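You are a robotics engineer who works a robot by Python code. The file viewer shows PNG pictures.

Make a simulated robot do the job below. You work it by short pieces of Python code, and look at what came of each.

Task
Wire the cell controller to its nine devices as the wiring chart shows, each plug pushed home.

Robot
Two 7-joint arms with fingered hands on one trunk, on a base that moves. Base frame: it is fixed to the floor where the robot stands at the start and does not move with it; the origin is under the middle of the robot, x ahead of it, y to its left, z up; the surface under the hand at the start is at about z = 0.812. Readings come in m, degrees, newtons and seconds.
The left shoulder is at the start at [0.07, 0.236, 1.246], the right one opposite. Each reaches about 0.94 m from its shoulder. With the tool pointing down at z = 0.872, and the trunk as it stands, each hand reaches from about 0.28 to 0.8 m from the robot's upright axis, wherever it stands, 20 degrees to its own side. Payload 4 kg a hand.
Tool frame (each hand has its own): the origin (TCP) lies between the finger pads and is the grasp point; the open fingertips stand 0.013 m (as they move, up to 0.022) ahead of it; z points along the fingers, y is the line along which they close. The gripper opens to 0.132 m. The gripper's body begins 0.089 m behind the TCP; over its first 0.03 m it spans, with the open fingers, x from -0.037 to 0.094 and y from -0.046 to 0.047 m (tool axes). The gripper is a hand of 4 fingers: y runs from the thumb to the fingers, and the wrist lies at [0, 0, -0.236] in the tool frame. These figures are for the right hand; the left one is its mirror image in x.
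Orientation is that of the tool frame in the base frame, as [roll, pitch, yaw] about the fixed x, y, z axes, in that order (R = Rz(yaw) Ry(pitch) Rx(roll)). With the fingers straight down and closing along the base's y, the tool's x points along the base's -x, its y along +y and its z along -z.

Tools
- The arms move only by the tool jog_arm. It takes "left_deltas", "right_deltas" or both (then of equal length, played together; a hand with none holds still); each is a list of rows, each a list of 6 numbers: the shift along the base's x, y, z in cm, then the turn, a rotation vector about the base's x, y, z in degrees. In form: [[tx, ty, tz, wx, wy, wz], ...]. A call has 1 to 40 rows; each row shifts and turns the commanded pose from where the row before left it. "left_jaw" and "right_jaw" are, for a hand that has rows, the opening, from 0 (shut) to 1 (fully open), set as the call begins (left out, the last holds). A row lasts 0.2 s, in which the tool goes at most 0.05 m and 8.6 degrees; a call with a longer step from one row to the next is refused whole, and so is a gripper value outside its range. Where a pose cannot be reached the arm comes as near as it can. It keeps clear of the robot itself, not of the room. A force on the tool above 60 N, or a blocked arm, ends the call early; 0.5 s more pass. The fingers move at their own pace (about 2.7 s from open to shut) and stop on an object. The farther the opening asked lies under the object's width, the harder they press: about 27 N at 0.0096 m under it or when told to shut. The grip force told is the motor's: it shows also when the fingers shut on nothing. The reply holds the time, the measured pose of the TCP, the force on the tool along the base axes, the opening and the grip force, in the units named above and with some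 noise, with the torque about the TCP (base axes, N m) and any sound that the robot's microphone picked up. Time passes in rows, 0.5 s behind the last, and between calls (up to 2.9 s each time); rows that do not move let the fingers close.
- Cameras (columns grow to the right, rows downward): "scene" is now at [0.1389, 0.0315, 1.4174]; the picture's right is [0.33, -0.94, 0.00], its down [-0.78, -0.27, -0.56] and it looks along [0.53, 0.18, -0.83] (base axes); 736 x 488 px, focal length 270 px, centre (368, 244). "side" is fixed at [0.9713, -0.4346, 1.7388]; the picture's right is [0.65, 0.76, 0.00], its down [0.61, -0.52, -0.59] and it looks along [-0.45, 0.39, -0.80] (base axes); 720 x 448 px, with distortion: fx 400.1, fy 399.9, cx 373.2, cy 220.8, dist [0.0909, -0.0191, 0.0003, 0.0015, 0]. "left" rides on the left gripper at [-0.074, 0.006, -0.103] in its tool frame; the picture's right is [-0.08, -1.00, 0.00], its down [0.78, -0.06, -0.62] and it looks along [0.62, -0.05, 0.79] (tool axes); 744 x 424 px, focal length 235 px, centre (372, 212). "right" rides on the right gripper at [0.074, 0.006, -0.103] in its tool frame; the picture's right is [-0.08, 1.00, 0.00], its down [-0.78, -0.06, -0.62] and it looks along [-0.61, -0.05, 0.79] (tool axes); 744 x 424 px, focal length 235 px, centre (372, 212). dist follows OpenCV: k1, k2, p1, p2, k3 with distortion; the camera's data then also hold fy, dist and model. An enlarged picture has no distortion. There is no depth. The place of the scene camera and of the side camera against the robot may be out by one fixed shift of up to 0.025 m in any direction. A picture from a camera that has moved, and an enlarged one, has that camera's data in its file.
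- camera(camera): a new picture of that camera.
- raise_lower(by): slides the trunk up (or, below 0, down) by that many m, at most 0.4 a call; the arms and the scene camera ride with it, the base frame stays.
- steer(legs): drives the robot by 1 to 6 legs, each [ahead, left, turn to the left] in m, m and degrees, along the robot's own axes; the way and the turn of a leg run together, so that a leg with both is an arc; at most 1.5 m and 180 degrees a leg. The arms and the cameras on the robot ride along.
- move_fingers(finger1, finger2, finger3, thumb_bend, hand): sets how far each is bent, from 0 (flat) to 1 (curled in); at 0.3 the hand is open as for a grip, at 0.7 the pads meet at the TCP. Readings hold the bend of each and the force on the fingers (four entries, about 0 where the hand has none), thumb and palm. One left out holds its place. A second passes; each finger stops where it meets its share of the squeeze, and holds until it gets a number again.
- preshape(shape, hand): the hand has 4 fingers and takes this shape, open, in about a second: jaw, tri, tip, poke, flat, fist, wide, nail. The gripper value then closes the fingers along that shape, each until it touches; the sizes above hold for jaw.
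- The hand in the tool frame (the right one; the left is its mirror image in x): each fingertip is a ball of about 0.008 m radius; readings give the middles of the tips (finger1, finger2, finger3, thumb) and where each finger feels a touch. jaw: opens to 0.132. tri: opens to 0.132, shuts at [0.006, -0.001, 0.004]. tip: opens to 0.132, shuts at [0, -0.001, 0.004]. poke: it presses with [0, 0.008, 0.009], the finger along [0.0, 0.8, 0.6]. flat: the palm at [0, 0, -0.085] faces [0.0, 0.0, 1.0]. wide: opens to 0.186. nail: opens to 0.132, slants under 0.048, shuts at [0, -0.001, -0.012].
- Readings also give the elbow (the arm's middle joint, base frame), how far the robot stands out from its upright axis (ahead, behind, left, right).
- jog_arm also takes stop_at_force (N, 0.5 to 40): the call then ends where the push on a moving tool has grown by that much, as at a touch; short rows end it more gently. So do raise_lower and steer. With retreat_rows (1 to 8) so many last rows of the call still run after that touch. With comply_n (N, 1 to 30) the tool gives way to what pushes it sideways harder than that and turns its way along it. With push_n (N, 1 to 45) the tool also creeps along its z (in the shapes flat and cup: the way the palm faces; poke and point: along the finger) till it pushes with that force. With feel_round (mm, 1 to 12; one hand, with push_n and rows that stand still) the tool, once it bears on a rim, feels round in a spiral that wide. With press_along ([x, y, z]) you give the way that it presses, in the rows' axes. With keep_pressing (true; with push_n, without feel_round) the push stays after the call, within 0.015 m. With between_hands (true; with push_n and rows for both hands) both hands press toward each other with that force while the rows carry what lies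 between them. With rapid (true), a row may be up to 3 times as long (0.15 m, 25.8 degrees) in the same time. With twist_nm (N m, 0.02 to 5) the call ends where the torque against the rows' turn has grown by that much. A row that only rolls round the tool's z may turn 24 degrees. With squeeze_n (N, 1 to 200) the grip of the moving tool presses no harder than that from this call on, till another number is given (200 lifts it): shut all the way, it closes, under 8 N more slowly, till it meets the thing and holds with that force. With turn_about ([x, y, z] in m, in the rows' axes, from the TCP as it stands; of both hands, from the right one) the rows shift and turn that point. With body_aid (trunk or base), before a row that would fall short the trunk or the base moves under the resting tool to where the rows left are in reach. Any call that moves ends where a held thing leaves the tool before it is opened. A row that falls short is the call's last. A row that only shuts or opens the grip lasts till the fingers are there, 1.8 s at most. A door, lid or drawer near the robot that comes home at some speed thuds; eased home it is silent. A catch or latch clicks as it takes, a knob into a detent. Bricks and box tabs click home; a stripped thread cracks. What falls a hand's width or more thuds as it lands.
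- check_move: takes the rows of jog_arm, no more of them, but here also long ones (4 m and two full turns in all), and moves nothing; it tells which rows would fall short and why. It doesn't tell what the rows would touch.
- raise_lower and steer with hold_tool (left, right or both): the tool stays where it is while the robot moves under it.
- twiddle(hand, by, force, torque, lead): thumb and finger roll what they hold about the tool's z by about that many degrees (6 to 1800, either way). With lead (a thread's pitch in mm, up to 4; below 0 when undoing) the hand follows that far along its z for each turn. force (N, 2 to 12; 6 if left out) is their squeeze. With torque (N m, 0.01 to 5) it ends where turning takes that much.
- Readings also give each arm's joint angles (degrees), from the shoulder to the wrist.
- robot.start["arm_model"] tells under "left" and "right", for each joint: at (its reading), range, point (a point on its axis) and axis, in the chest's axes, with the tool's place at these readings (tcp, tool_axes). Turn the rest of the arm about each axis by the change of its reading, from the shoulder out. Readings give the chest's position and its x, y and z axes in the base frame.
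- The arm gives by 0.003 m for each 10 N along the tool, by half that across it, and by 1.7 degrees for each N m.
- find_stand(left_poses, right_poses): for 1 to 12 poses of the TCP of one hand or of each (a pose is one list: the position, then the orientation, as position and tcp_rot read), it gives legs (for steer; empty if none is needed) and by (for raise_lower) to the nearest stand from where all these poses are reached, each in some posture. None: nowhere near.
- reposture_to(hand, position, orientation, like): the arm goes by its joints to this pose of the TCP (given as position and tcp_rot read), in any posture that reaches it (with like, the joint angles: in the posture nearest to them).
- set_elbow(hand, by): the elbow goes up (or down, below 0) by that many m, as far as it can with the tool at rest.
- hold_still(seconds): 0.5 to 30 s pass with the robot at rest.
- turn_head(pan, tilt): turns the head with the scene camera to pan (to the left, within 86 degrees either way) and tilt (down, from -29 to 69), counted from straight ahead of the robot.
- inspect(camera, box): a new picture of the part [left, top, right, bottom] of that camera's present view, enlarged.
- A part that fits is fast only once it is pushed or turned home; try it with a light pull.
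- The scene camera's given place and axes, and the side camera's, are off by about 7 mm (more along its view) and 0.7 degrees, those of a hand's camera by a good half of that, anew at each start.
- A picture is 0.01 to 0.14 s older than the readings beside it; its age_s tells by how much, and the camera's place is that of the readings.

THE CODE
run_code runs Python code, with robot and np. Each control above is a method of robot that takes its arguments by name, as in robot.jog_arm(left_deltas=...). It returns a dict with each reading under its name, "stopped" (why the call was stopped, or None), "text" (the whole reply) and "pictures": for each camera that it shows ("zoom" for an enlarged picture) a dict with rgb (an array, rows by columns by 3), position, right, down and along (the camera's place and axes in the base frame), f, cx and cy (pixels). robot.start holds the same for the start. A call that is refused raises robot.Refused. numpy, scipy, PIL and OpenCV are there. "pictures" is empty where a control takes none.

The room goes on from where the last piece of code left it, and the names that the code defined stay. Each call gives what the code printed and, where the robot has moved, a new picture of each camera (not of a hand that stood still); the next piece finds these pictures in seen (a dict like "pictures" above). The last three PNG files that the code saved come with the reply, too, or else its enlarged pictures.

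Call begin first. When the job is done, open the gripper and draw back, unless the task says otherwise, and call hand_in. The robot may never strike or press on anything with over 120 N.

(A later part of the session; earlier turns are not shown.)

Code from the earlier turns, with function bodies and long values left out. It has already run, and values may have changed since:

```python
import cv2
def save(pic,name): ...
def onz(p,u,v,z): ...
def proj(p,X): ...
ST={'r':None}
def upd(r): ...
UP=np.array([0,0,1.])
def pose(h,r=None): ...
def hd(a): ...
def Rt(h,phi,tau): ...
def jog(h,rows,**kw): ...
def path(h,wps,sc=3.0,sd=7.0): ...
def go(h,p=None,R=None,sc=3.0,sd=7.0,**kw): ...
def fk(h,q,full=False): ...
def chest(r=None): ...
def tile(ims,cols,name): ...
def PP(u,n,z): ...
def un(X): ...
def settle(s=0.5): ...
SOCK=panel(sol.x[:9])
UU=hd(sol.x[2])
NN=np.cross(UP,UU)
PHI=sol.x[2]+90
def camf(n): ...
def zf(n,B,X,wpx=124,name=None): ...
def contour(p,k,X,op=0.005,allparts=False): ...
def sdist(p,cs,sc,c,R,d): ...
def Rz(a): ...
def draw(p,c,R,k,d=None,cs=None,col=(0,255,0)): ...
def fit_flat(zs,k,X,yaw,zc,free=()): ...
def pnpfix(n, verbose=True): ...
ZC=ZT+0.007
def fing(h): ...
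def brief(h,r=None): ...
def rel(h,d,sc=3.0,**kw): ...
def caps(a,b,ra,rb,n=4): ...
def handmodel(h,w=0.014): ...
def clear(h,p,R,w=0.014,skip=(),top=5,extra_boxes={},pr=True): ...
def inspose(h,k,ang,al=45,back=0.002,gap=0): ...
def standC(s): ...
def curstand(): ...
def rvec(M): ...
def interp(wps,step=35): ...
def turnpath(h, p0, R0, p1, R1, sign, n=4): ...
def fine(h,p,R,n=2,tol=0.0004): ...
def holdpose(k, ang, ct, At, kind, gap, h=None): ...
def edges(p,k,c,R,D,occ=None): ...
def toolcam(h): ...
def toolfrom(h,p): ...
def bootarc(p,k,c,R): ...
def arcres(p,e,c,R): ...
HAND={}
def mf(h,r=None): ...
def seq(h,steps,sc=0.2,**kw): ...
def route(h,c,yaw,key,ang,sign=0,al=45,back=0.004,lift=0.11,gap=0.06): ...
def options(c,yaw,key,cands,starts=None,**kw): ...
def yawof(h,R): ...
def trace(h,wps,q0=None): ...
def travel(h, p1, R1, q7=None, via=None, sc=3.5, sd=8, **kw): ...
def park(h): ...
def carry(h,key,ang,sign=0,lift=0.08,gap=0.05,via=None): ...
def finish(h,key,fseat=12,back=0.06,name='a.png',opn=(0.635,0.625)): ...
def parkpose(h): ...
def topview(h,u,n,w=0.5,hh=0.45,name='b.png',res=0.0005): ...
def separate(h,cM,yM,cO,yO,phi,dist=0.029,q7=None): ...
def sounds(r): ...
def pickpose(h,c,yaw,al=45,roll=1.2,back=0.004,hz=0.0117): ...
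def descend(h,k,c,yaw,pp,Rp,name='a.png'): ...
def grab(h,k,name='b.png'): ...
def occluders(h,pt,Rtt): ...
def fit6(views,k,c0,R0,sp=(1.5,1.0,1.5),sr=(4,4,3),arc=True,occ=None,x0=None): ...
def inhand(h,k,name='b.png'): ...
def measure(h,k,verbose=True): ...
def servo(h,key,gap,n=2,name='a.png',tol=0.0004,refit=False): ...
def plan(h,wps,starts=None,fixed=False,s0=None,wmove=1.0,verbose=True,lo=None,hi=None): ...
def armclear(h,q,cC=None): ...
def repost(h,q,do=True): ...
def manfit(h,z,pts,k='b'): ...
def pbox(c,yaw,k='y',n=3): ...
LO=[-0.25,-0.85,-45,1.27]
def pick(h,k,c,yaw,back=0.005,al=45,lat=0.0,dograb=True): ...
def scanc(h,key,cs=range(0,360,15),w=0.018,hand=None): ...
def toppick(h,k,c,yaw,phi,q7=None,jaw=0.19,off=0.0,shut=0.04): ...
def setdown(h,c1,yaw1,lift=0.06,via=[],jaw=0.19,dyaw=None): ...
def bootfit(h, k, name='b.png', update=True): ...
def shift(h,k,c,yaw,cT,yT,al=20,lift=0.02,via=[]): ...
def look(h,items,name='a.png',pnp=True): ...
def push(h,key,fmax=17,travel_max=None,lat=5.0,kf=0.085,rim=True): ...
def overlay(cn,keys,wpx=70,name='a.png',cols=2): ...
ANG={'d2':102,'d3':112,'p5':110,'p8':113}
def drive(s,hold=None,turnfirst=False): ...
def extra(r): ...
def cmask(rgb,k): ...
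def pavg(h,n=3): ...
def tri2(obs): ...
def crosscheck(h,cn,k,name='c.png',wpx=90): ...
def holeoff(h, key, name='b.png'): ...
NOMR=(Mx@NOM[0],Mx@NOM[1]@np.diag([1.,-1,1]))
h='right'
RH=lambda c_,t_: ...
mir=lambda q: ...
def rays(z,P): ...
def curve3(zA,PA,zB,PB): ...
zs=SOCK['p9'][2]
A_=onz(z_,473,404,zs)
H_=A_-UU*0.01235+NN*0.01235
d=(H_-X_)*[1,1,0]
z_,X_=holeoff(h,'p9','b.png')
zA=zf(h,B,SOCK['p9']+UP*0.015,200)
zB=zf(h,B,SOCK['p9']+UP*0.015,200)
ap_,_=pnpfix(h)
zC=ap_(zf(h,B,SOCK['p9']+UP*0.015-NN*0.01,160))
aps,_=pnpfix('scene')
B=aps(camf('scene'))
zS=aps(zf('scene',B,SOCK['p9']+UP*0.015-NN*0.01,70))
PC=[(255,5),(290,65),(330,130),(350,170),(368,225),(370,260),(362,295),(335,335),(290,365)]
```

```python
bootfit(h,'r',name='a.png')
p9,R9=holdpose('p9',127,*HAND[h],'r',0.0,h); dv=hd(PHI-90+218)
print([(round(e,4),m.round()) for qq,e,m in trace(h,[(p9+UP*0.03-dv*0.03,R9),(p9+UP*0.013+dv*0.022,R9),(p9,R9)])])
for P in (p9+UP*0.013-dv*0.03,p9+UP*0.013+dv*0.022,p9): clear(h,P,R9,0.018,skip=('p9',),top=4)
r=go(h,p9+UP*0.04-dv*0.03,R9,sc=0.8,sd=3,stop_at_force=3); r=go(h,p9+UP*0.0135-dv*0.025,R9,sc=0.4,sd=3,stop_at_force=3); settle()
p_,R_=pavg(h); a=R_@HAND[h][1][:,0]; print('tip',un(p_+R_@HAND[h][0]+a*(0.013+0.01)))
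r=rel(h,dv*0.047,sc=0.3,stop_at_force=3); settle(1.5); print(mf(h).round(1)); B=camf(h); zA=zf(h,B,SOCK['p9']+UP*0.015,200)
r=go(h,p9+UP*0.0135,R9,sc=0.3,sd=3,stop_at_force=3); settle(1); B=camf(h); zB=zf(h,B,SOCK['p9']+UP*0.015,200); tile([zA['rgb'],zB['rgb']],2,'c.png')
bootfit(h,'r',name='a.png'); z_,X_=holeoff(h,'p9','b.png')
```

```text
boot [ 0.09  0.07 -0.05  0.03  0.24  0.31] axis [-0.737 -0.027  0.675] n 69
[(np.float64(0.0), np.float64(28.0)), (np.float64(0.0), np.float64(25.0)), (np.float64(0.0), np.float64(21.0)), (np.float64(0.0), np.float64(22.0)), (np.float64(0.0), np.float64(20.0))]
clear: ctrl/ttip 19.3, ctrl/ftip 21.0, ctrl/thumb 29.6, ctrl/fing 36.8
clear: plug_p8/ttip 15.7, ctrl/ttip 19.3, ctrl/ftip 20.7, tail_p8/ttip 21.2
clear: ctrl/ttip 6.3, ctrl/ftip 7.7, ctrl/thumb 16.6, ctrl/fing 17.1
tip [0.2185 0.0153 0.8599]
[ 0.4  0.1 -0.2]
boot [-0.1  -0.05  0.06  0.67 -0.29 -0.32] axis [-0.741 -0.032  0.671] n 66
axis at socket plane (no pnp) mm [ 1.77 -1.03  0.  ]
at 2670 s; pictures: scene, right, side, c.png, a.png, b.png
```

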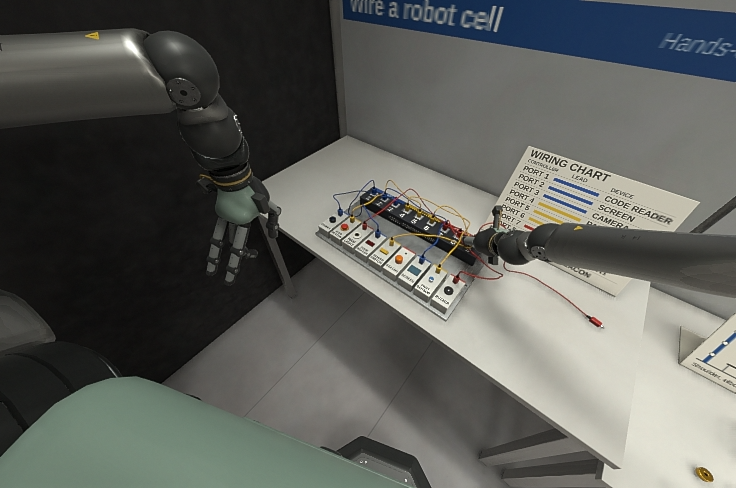

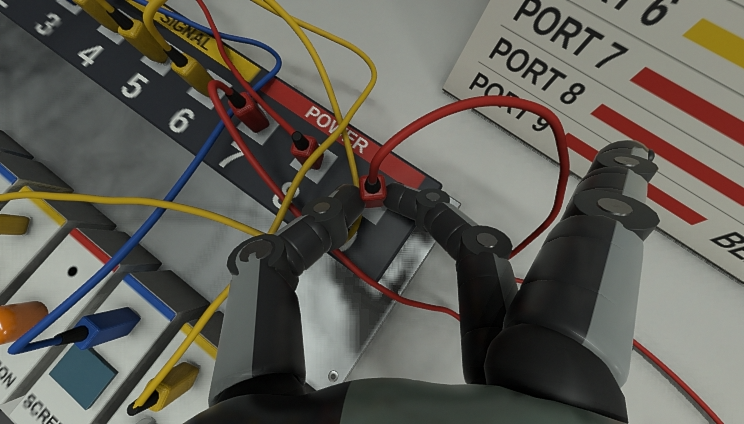

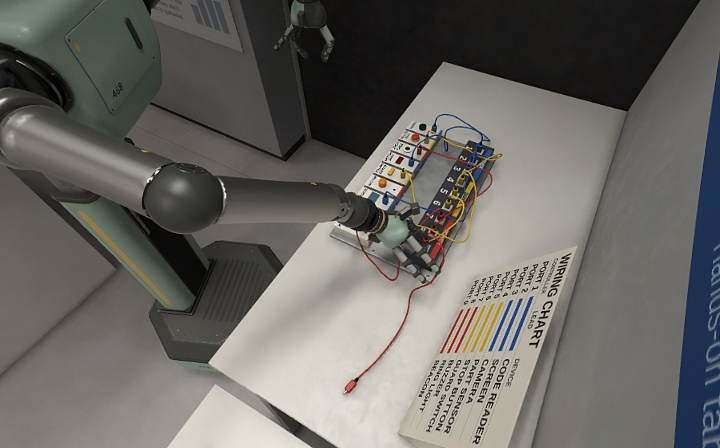

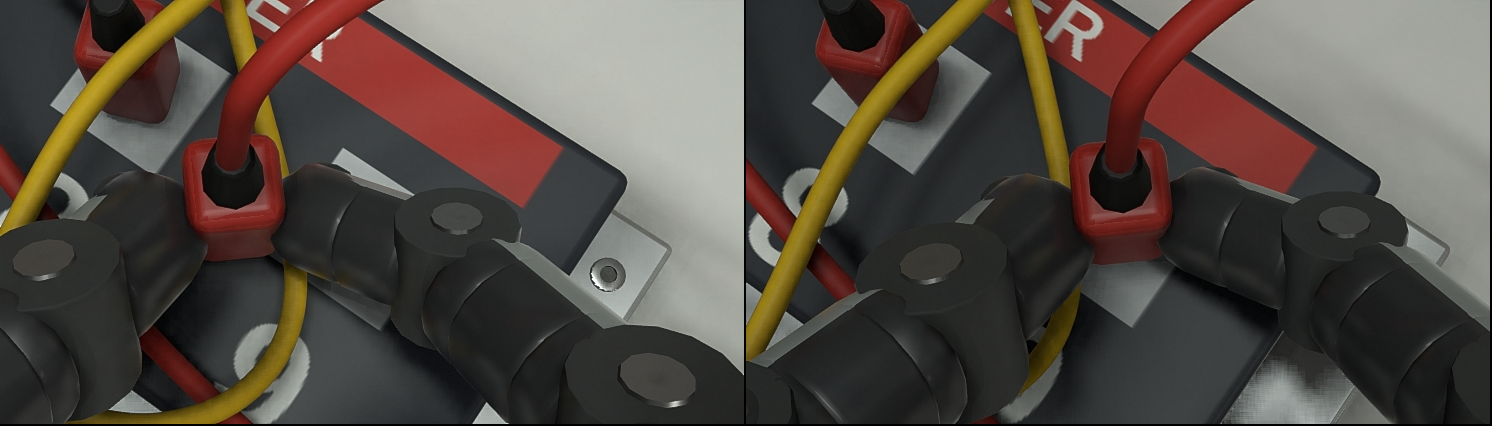

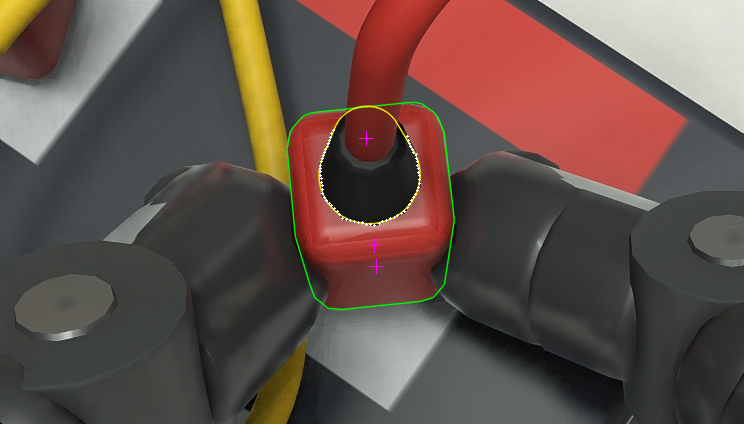

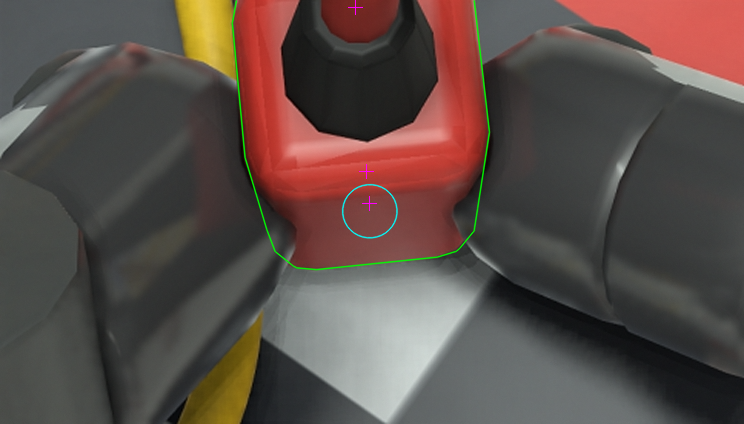

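```python
A_=onz(z_,388,422,zs); H_=A_-UU*0.01235+NN*0.01235; d=(H_-X_)*[1,1,0]; print((un(H_)-un(X_))*1000)
r=rel(h,d+UP*0.001,sc=0.2); settle(); z_,X_=holeoff(h,'p9','b.png')
snap=push(h,'p9',rim=True); print(snap); brief(h)
B=camf(h); save(zf(h,B,SOCK['p9']+UP*0.015,124),'a.png')
B2=camf('side'); save(zf('side',B2,SOCK['p9']+UP*0.02,90),'c.png')
```

```text
[-2.2789  0.3931  0.    ]
axis at socket plane (no pnp) mm [ 0.07 -1.49  0.  ]
   >> heard: snap
2.0/3.1:(r0.2,f-0.1,-0.1) 4.0/4.0:(r0.1,f0.0,-0.3) 6.0/6.0:(r0.5,f-0.1,0.3) 8.0/6.3:(r0.9,f-0.7,2.1) 9.3/8.2:(r0.2,f-0.5,3.0) 10.6/8.6:(r0.5,f-0.5,4.5) 11.9/8.8:(r1.0,f-0.9,5.3) 13.2/9.4:(r0.6,f-1.6,6.8) 14.5/9.7:(r0.5,f-1.7,7.4) 15.8/11.0:(r0.6,f-1.8,9.5) 17.1/11.5:(r0.8,f-2.4,10.4) 18.4/11.2:(r0.9,f-2.6,11.5) 19.7/15.3:(r0.5,f-2.1,10.0)
fingers w 0.1063 g 12.6 [[0.0227, 0.1036, -0.013], [-0.0001, 0.0111, 0.0054], [-0.0227, 0.1019, -0.0125], [-0.0002, -0.0133, 0.0029]] [0.0, 0.68, 0.02, 0.66] [0.0, 13.1, 0.0, 0.0, 11.9, 0.0]
True
right t 2686.1 unz [ 0.2041 -0.005   0.875 ] rot [177.1, -47.7, 61.9] F [0.4, -2.6, 7.9] w 0.1063 g 12.6 q [87, 20, -129, 73, -13, -23, -146]
at 2686 s; pictures: scene, right, side, b.png, a.png, c.png
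```

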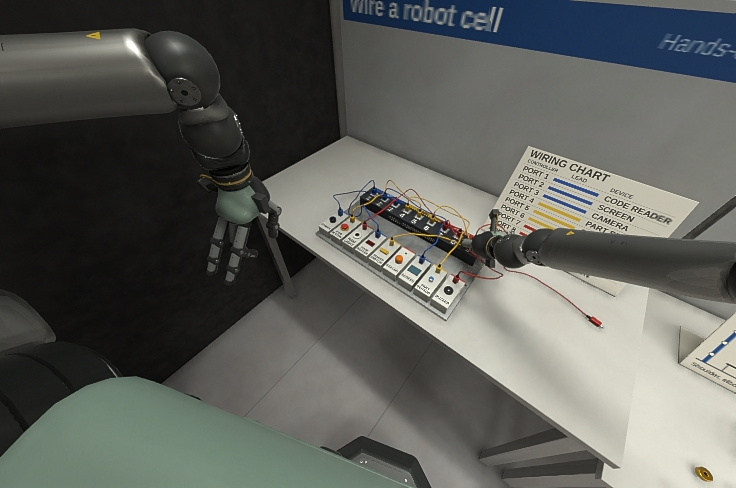

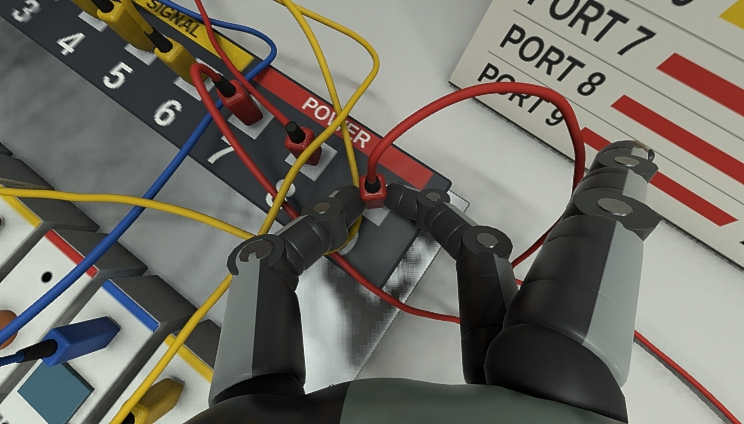

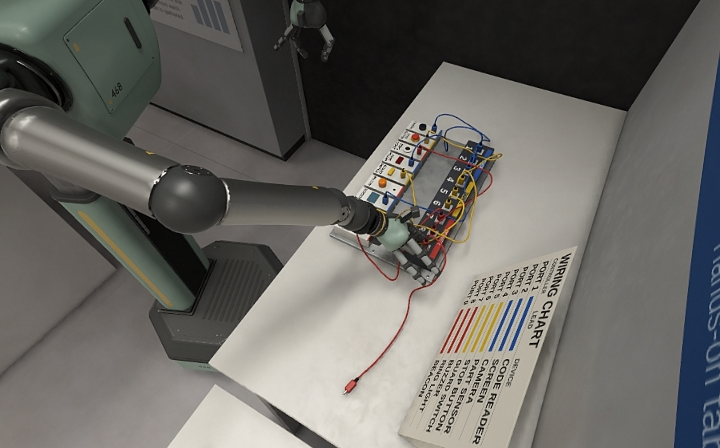

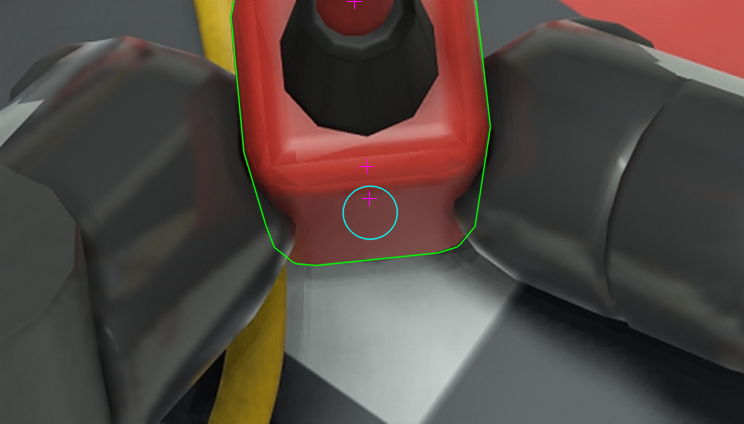

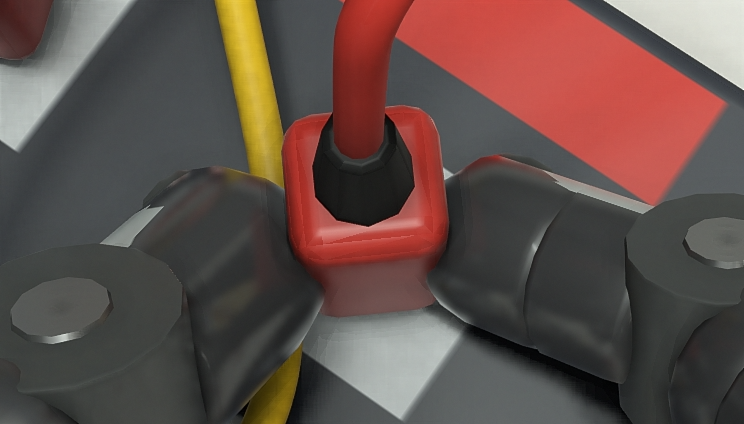

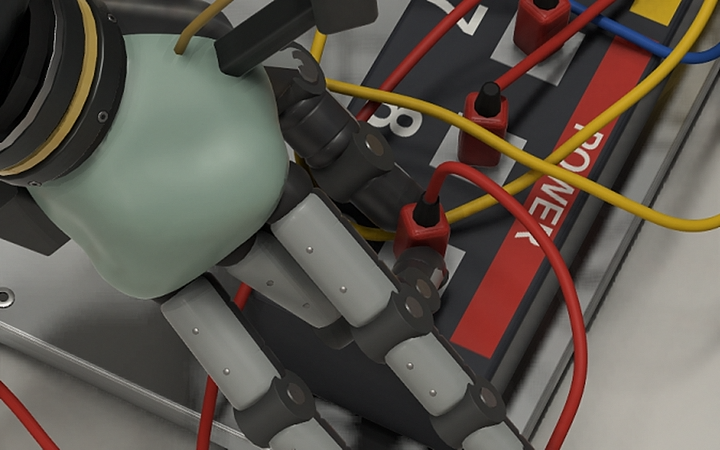

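```python
finish(h,'p9',fseat=11.5,opn=(0.64,0.635),back=0.06); ANG['p9']=127
r=rel(h,UP*0.10,sc=1.5,stop_at_force=4); r=upd(robot.preshape(shape='tip',hand=h))
r=go(h,PP(0.42,-0.04,1.05),RH(90,35),sc=2.5,jaw=0.4); settle(); brief(h)
topview(h,0.40,-0.04,0.65,0.45,'b.png',res=0.0006)
B=camf('side'); save(zf('side',B,PP(0.2,-0.02,0.88),110),'c.png')
```

```text
Fz 9.1 10.6 12.7 | 9.7 6.2 3.3 3.1 0.6 -1.6 | -1.6
[0.1, 0.0, 0.1, 0.0, 0.0, 0.0]
right t 2704.1 unz [ 0.2361 -0.0477  0.9655] rot [177.0, -47.5, 62.0] F [-0.7, 0.1, 0.5] w 0.1121 g 0.0 q [100, 30, -129, 96, -22, -29, -141]
pnp right 1 shift(u,n,z) mm [ 0.1   0.04 -0.1 ] rot [-0. -0.  0.]
pnp scene 1 shift(u,n,z) mm [-1.87 -0.88  0.08] rot [0.12 0.12 0.15]
right t 2712.4 unz [ 0.4192 -0.0411  1.0519] rot [179.9, -34.9, 21.3] F [-0.5, -0.2, 0.4] w 0.0521 g 0.0 q [115, 40, -123, 103, -65, -20, -98]
at 2712 s; pictures: scene, right, side, a.png, b.png, c.png
```

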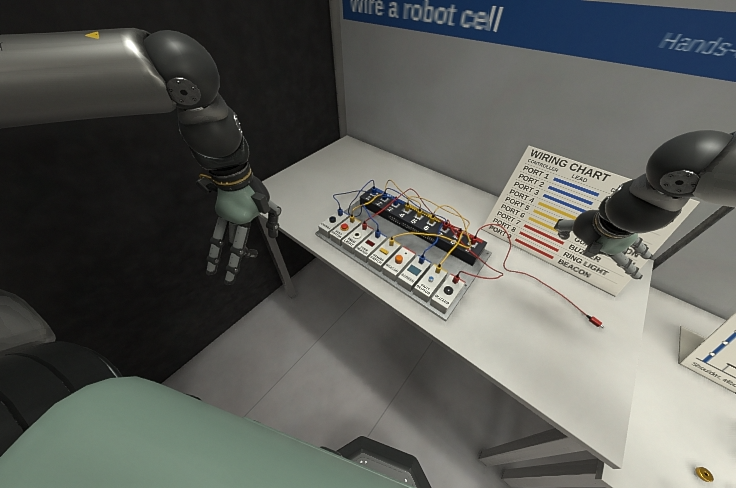

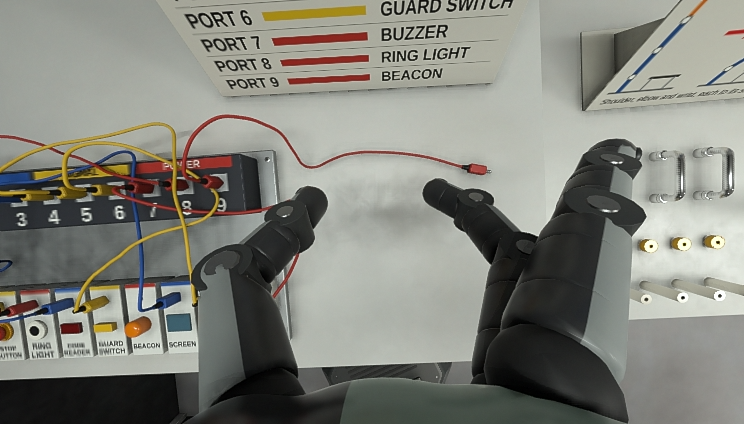

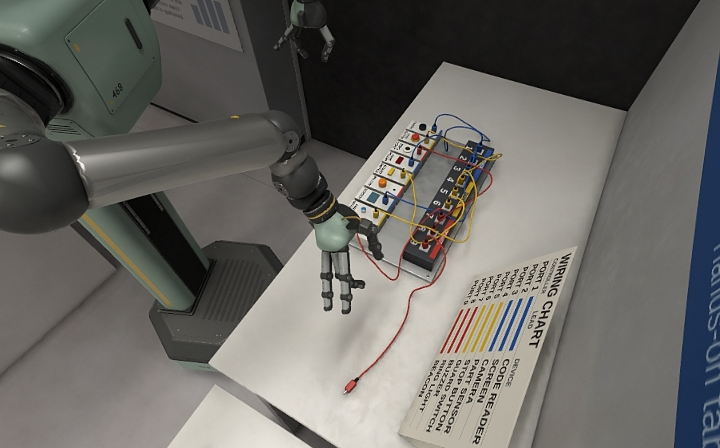

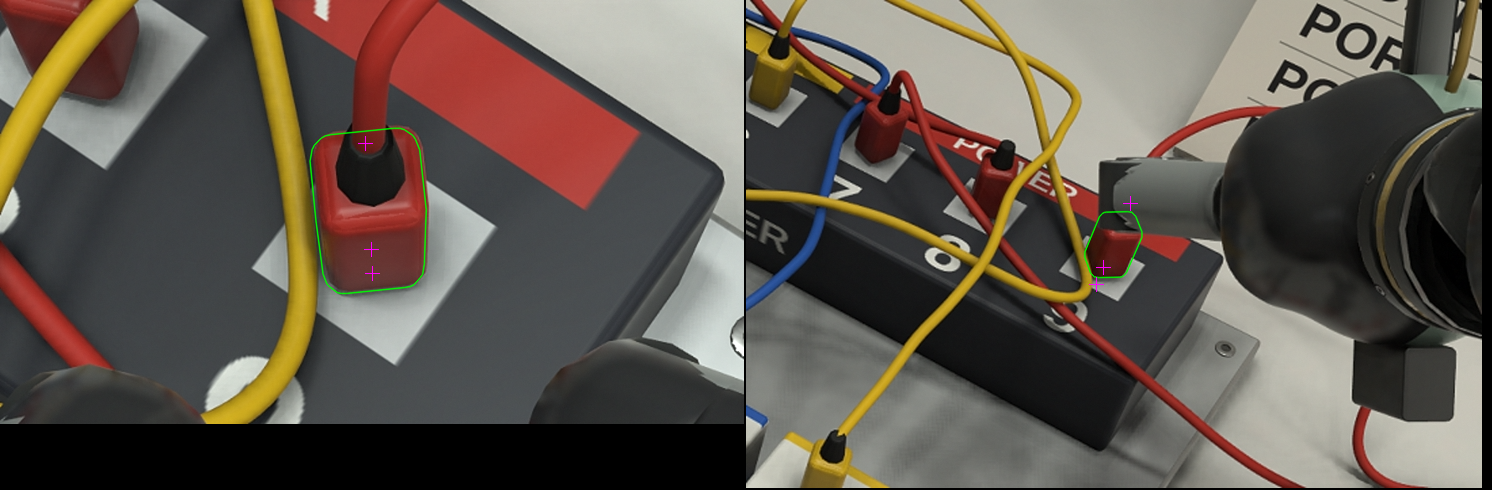

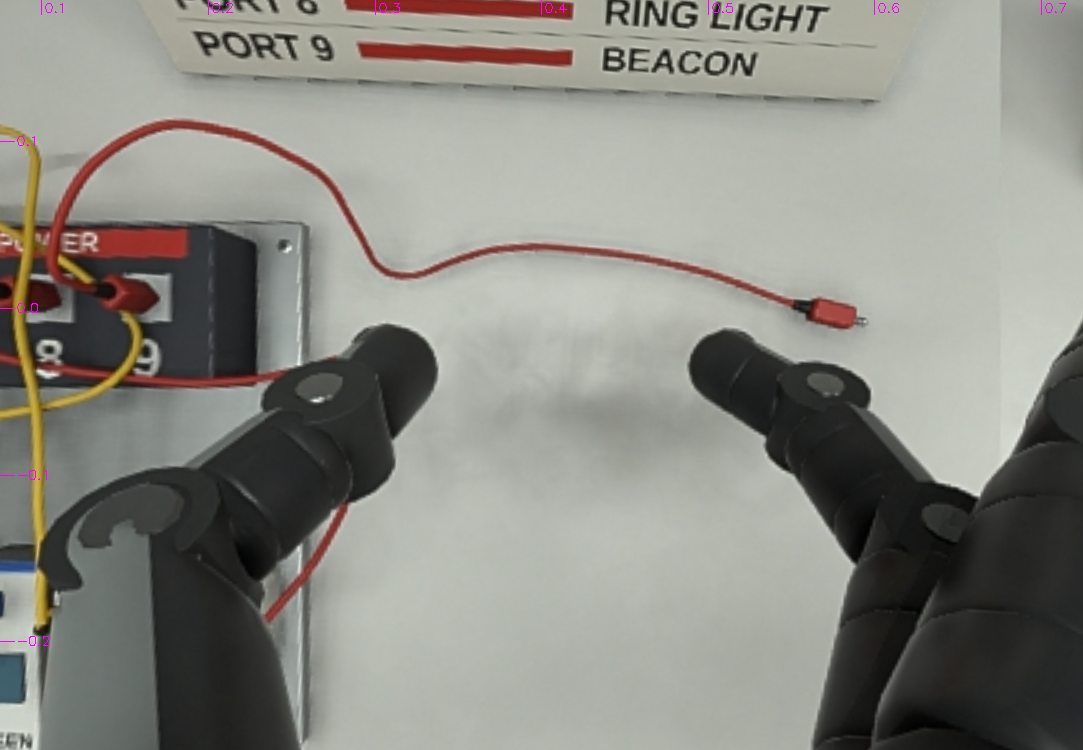

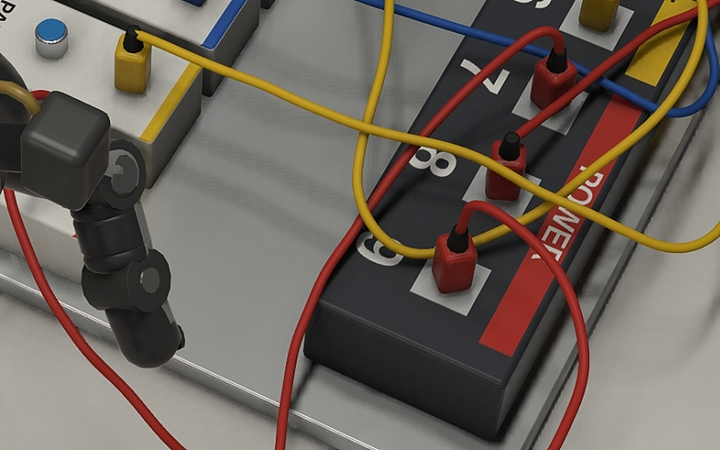

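```python
(c,yaw),=look(h,[('r',PP(0.575,-0.003,ZC),PHI-90-13)],name='c.png',pnp=False)
pp,Rp=pickpose(h,c,yaw,back=0.005); clear(h,pp,Rp,0.024,skip=('table',))
print('pick'); res=plan(h,[(pp+UP*0.12,Rp),(pp,Rp)],starts=[[80,55,-114,72,-57,-41,140],[28,37,-31,81,18,-87,30],[40,60,-20,80,50,-60,30]],lo=LO)
pd,Rd=holdpose('d6',76,*NOMR,'r',0.0,h)
print('d6'); res2=plan(h,[(pd+UP*0.12,Rd),(pd,Rd)],starts=[[90,10,-120,90,-40,-40,-110],[39,10,-51,69,18,-67,150]],lo=LO)
hl='left'; pl,Rl=pickpose(hl,c,yaw,back=0.005); print('left'); plan(hl,[(pl+UP*0.12,Rl),(pl,Rl)],starts=[[87,54,-118,63,-56,57,-81],[90,10,-120,60,-60,60,-60]],lo=LO,hi=[0.9,-0.66,45,1.445])
```

```text
r [ 0.5728 -0.0034  0.8073] yaw -82.9 panel 345.7 err 0.13
clear: chart/outer 17.3, chart/wrist 55.5, chart2/outer 57.3, chart/palm 57.3, chart/fing 68.1
pick
right cost 0.9 stand [ 0.02 -0.61 37.09  1.43] margin 21 q0 [-17, 40, 30, 72, 12, -94, 8] qN [-3, 39, 17, 43, 10, -74, 16]
right cost 1.4 stand [ 0.01 -0.56 37.59  1.45] margin 19 q0 [60, 80, -120, 70, -65, -18, 143] qN [37, 58, -117, 40, -53, -3, 144]
d6
right cost 0.3 stand [ 0.27 -0.85 28.61  1.4 ] margin 25 q0 [51, 10, -59, 66, -45, -90, -141] qN [53, 4, -79, 46, -28, -72, -141]
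right cost 0.3 stand [ 0.2  -0.85 23.32  1.4 ] margin 25 q0 [45, 13, -72, 76, 47, -90, 138] qN [36, 4, -64, 55, 40, -70, 144]
left
left cost 0.3 stand [  0.47  -0.66 -12.12   1.27] margin 30 q0 [90, 25, -113, 61, -34, 45, -36] qN [77, 17, -117, 44, -27, 48, -41]
at 2712 s; pictures: c.png
```

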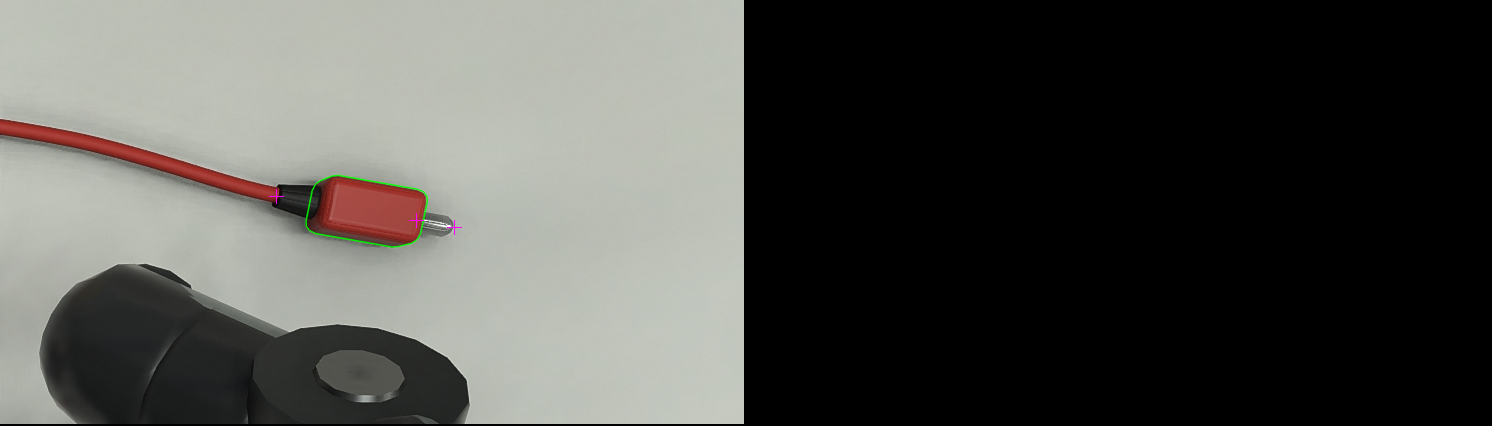

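```python
c_,C_=chest(); hd_=np.degrees(np.arctan2(C_[1,0],C_[0,0]))
pk=c_+C_@[0.44,-0.36,-0.16]; Rk=Rt('right',hd_-80,0); print(un(pk))
r=travel('right',pk,Rk,q7=-48); brief('right')
h='left'; pp,Rp=pickpose(h,c,yaw,back=0.005); clear(h,pp,Rp,0.024,skip=('table',))
s=[0.44,-0.665,-14,1.28]; plan(h,[(pp+UP*0.12,Rp),(pp,Rp)],starts=[[90,25,-113,61,-34,45,-36]],s0=s,fixed=True)
cC=standC(np.array(s,float)); q=ST['r']['right_joint angles']; pR,RR,P,A=fk('right',q,True); print('right arm at new stand',[un(cC[0]+cC[1]@x).round(2).tolist() for x in (P[3],P[4],pR)])
q=ST['r']['left_joint angles']; pR,RR,P,A=fk('left',q,True); print('left arm at new stand',[un(cC[0]+cC[1]@x).round(2).tolist() for x in (P[3],P[4],pR)]); brief('left')
print({k:v for k,v in ST['r'].items() if 'stand' in k or 'out' in k})
```

```text
[ 0.5629 -0.2178  1.1476]
right t 2715.3 unz [ 0.5647 -0.2175  1.1469] rot [-179.8, 0.0, -36.8] F [0.3, 0.6, 0.0] w 0.0521 g 0.1 q [147, 59, -135, 117, -84, 26, -51]
clear: chart/wrist 52.2, chart/palm 56.8, chart/thumb 64.7, chart2/wrist 68.0, chart/cam 86.8
left cost 0.1 stand [  0.44  -0.66 -14.     1.28] margin 28 q0 [89, 23, -115, 59, -30, 44, -33] qN [76, 14, -119, 40, -22, 49, -36]
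right arm at new stand [[0.99, -0.6, 1.44], [0.87, -0.35, 1.42], [0.9, -0.33, 1.12]]
left arm at new stand [[-0.04, -0.34, 1.39], [0.2, -0.2, 1.37], [0.2, -0.17, 1.06]]
left t 2715.3 unz [-0.0938 -0.5037  1.0859] rot [-179.7, -0.2, -56.7] F [-0.3, 0.4, 0.0] w 0.04 g 0.1 q [136, 66, -129, 123, -83, 17, -47]
{"right joints allow a turn about the tool's z of": [220.0, -120.0], 'stands out': [0.515, 0.288, 0.621, 0.604]}
at 2715 s; pictures: scene, right, side
```

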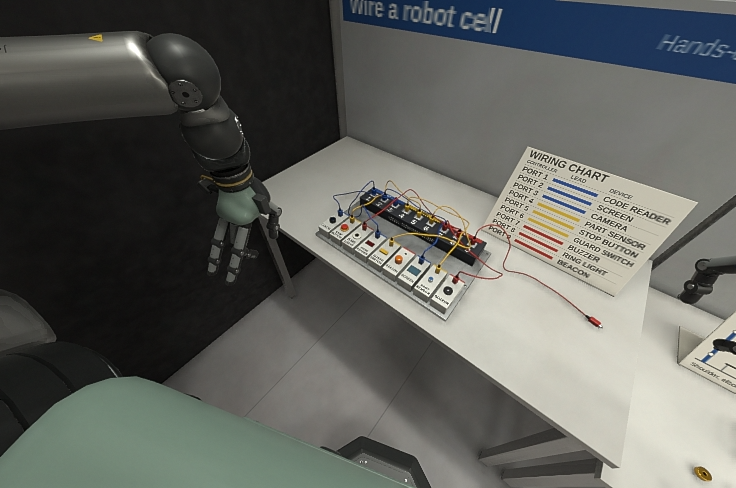

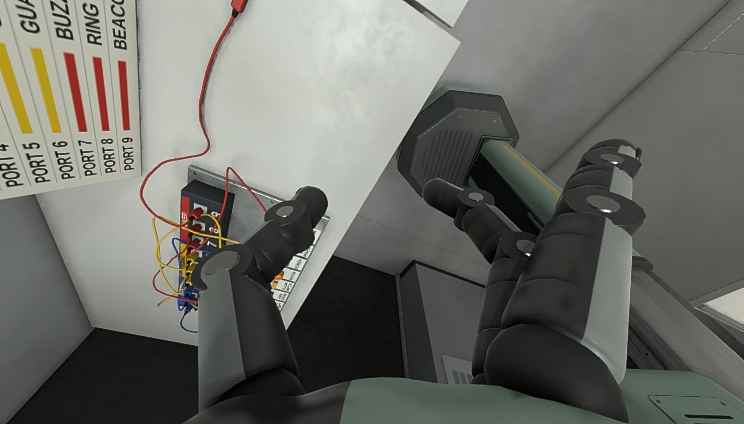

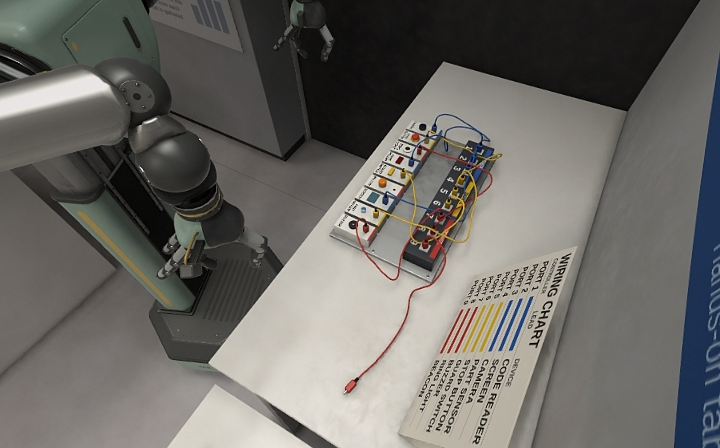

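```python
r=upd(robot.turn_head(pan=-65,tilt=35)); B=camf('scene'); im=B['rgb'].copy()
for X in ([0.99,-0.6,1.44],[0.9,-0.33,1.12],[0.9,-0.33,0.8]):
    uv=proj(B,PP(*X)[None])[0]; cv2.circle(im,(int(uv[0]),int(uv[1])),6,(255,0,255),2)
save({'rgb':im},'a.png'); r=upd(robot.turn_head(pan=0,tilt=48))
```

```text
at 2719 s; pictures: scene, side, a.png
```

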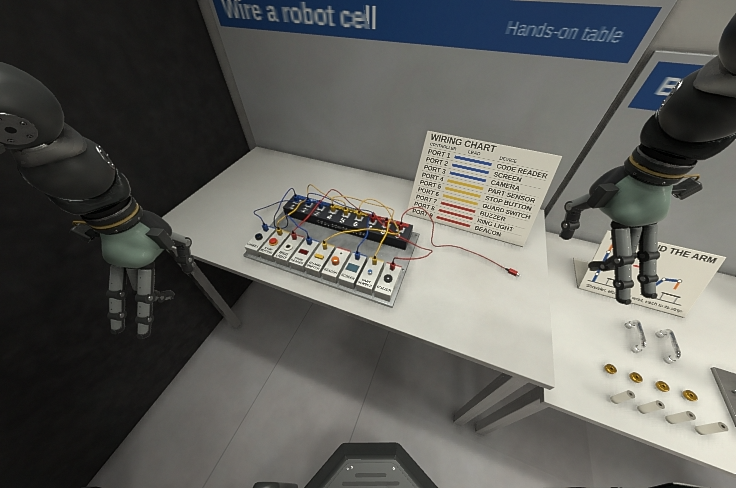

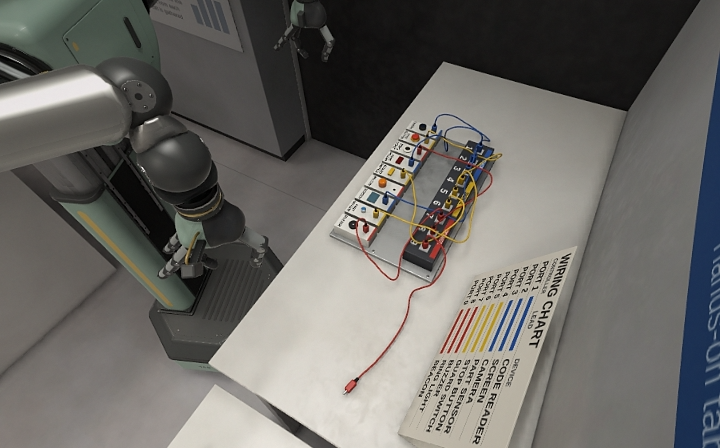

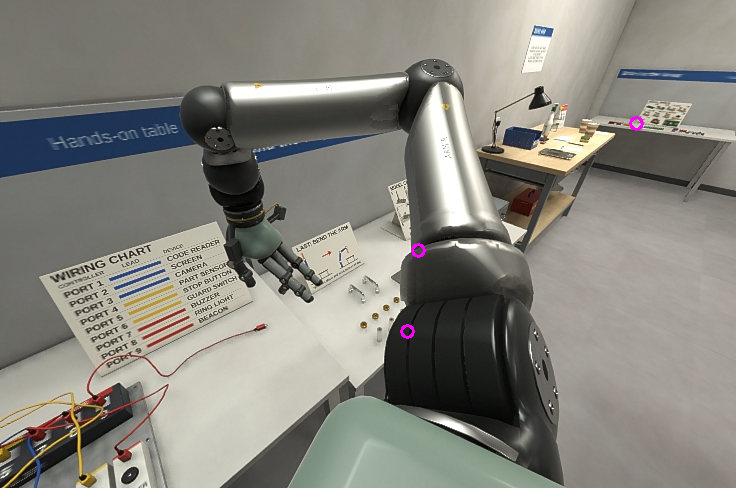

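```python
drive([0.44,-0.665,-13,1.31],turnfirst=True); brief(h)
r=travel(h,PP(0.50,-0.06,1.05),Rp,q7=-35,jaw=0.18); brief(h)
r=upd(robot.raise_lower(by=-0.025)); 
r=go(h,pp+UP*0.10,Rp,sc=1.5,stop_at_force=4); settle(); brief(h); print(un(np.array(ST['r']['left_elbow'])))
tr=trace(h,[(pp,Rp)]); c_,C_=chest(); el=un(c_+C_@fk(h,tr[-1][0],True)[2][3]); print(tr[-1],el)
if tr[-1][1]<0.001 and np.linalg.norm(pose(h)[0]-pp-UP*0.1)<0.005 and el[2]>1.08: ok=pick(h,'r',c,yaw,back=0.0055)
```

```text
stand [  0.443   -0.6636 -13.2152   1.3107]
left t 2722.5 unz [ 0.1912 -0.1739  1.0851] rot [-179.9, -0.2, -91.7] F [0.3, -0.9, -0.5] w 0.04 g 0.0 q [136, 66, -129, 124, -84, 17, -47]
left t 2725.4 unz [ 0.5021 -0.0608  1.0504] rot [178.4, -44.7, -81.9] F [0.3, 0.2, 0.5] w 0.0235 g 0.1 q [99, 41, -111, 87, -38, 37, -30]
left t 2733.0 unz [ 0.5651 -0.0022  0.9143] rot [177.8, -45.2, -81.4] F [-0.4, -0.8, -0.2] w 0.0235 g 0.1 q [86, 22, -114, 57, -31, 44, -35]
[ 0.2039 -0.2001  1.2517]
(array([  73.9983,   12.3272, -115.614 ,   36.2898,  -27.8651,   49.4888,  -42.0806]), np.float64(3.679504225285656e-16), np.float64(31.385961186231583)) [ 0.2617 -0.2138  1.1793]
r [ 0.5734 -0.004   0.8073] yaw -82.5 panel 346.1 err 0.19
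seen off [ 0.2 -0.4 -0.3  0.1  0.  -0.1] lateral fix 0.4 height 19.9
   >> stopped in row 12 (left hand): the force on the tool changed by as much as was asked; the commanded pose now lies on the row's line, as far along as the tool got
touch dz mm 0.5
F [-0.1 -0.   1.6] [0.0, 0.1, 0.1, 0.0, 1.4, 0.0] [None, None, None, [-0.0062, -0.0239, 0.0146]]
ok True
tip w 0.0102 g 12.0 [[-0.0228, 0.0771, 0.0043], [-0.0008, 0.0122, 0.0047], [0.0224, 0.0788, 0.003], [0.0, -0.0142, 0.0032]] [0.27, 0.68, 0.27, 0.66] [0.0, 11.2, 0.0, 0.0, 11.1, 0.0]
tip w 0.0102 g 12.2 [[-0.0228, 0.0771, 0.0043], [-0.0008, 0.0122, 0.0047], [0.0224, 0.0788, 0.003], [0.0, -0.0142, 0.0032]] [0.27, 0.68, 0.27, 0.66] [0.1, 11.2, 0.1, 0.0, 11.3, 0.0]
fingers w 0.1037 g 11.4 [[-0.023, 0.1002, -0.0117], [-0.0008, 0.0122, 0.0047], [0.0228, 0.1043, -0.0138], [0.0, -0.0142, 0.0032]] [0.01, 0.68, 0.0, 0.66] [0.0, 11.2, 0.0, 0.0, 11.2, 0.1]
fit [-0.5 -0.9  0.4  1.3 -0.1  1.4] pinch in plug axes [-5.   0.7  4.3]
left t 2750.6 unz [ 0.5649 -0.0036  0.8429] rot [178.3, -44.6, -81.3] F [-0.4, -0.5, 0.1] w 0.1037 g 11.4 q [79, 17, -116, 47, -27, 45, -38]
at 2751 s; pictures: scene, right, left, side, c.png, a.png, b.png
```

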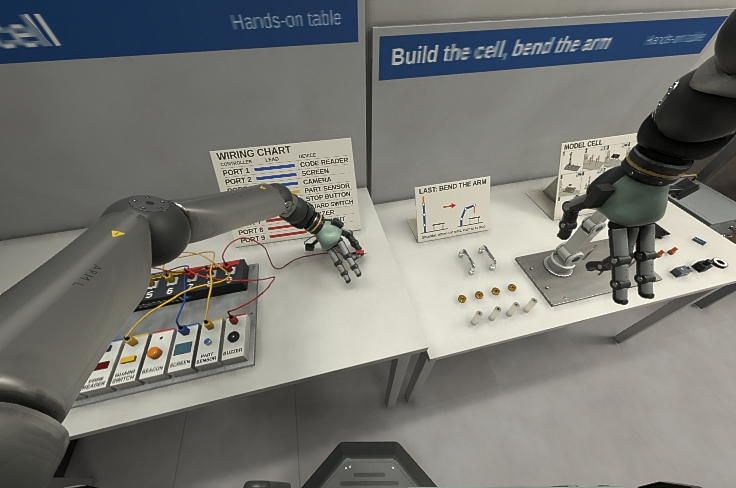

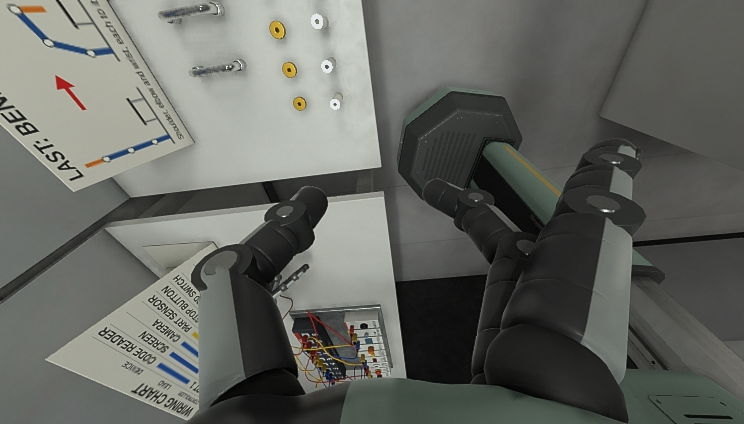

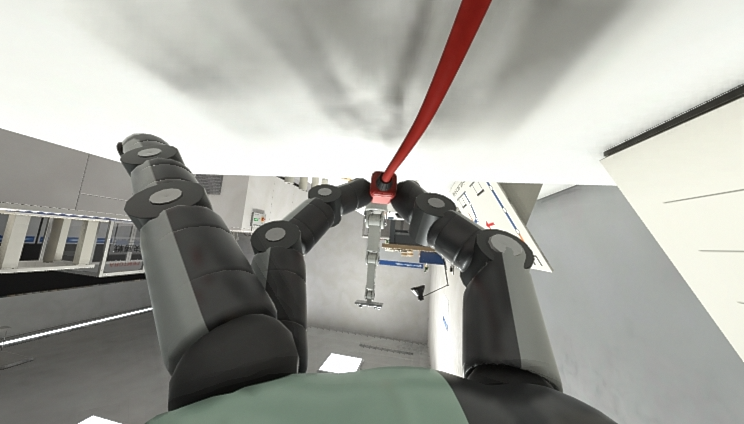

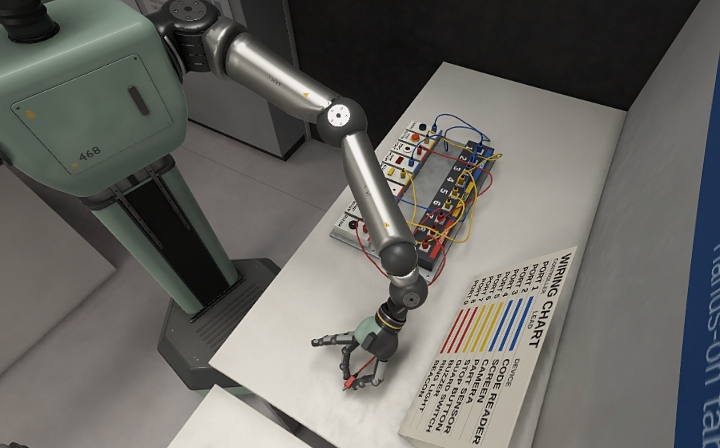

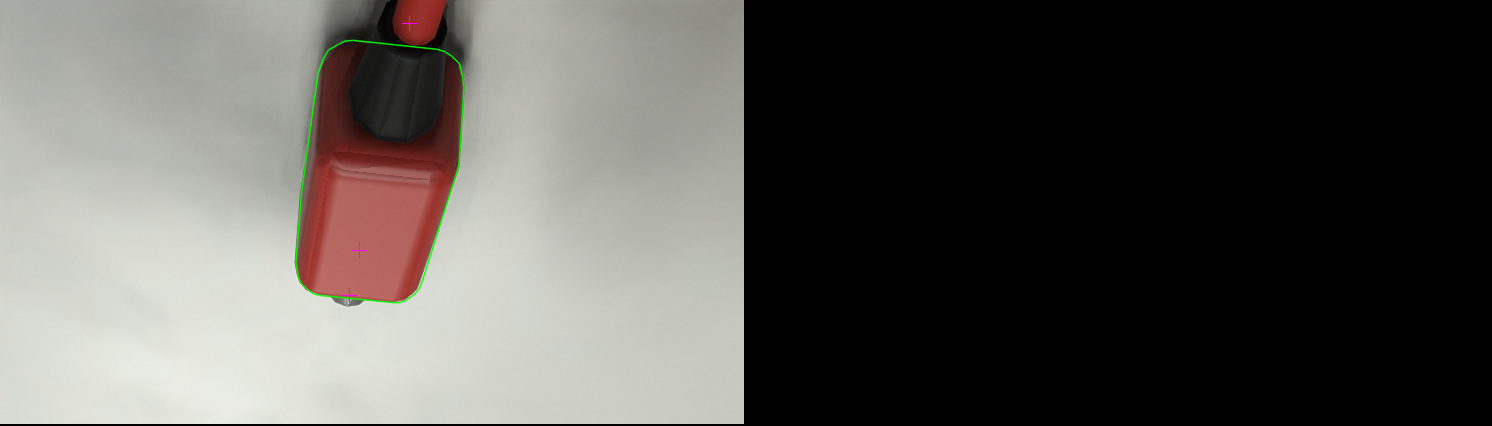

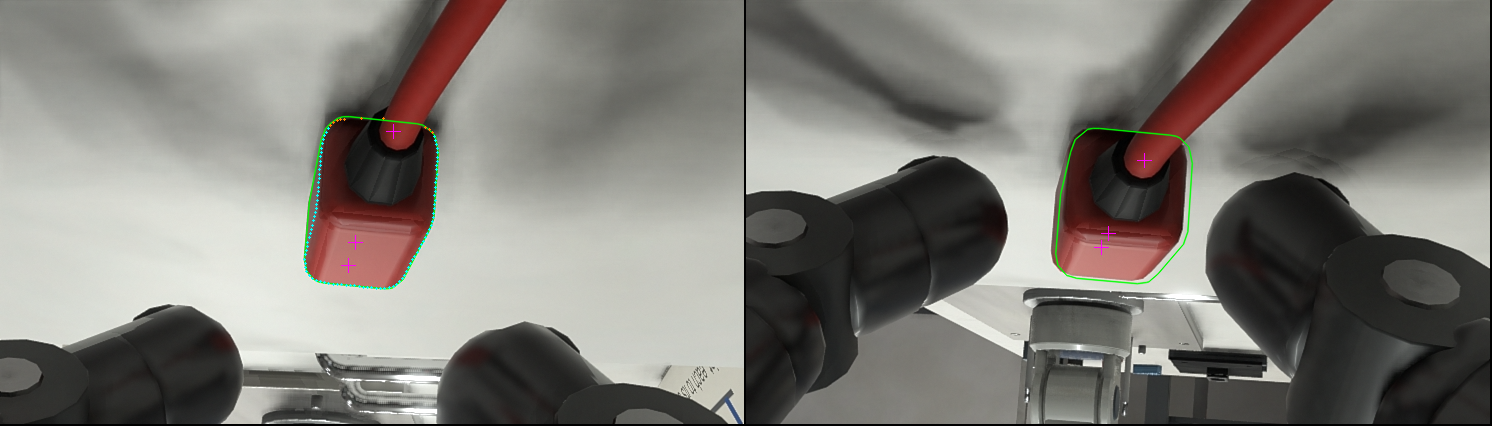

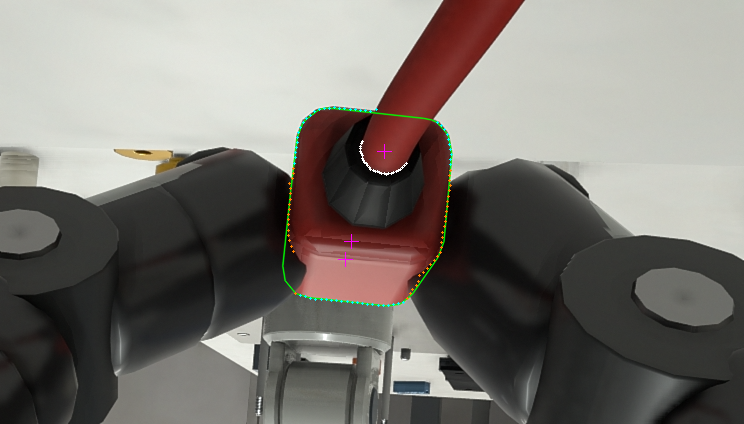

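```python
p0,R0=pose(h)
W=[(PP(0.53,-0.04,0.96),R0),(PP(0.46,-0.07,1.06),RH(150,-5)),(PP(0.40,-0.08,1.12),RH(115,35))]
c_,C_=chest()
for (qq,e,m),(p_,R_) in zip(trace(h,W),interp([pose(h)]+W,20)): print(qq.round(),round(e,4),round(m),'%s %.3f'%(lambda o:(o[1]+'/'+o[2],o[0]))(clear(h,p_,R_,0.014,pr=False,skip=('table',))[0]))
r=jog(h,path(h,W,sc=1.2,sd=4.5)); settle(); brief(h)
pd,Rd=holdpose('d6',104,*HAND[h],'r',0.0,h)
res=plan(h,[(pd+UP*0.15,Rd),(pd,Rd)],starts=[[92,8,-112,91,-57,-44,-109]],lo=LO)
```

```text
[  78.   16. -115.   45.  -29.   46.  -40.] 0.0 32 chart/palm 0.059
[  89.   34. -107.   75.  -39.   36.  -36.] 0.0 40 chart2/wrist 0.114
[  99.   32. -110.   80.  -51.   32.  -39.] 0.0 33 chart2/palm 0.145
[ 109.   27. -115.   83.  -61.   30.  -41.] 0.0 23 chart2/palm 0.161
[ 118.   21. -120.   86.  -68.   30.  -42.] 0.0 16 chart2/palm 0.183
[ 125.   18. -125.   95.  -69.   23.  -46.] 0.0 15 chart2/thumb 0.201
[ 132.   15. -128.  105.  -70.   15.  -49.] 0.0 14 chart2/thumb 0.221
[ 137.   12. -130.  116.  -71.    5.  -51.] 0.0 13 tail_d9/outer 0.223
left t 2758.4 unz [ 0.4001 -0.0807  1.1202] rot [179.3, 34.7, -134.0] F [0.0, 0.5, 0.2] w 0.1041 g 11.3 q [138, 11, -131, 115, -70, 6, -51]
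left cost 0.2 stand [ 0.44 -0.82  3.43  1.27] margin 29 q0 [103, 58, -111, 108, -53, -34, -130] qN [86, 54, -118, 99, -27, -40, -142]
at 2758 s; pictures: scene, left, side
```

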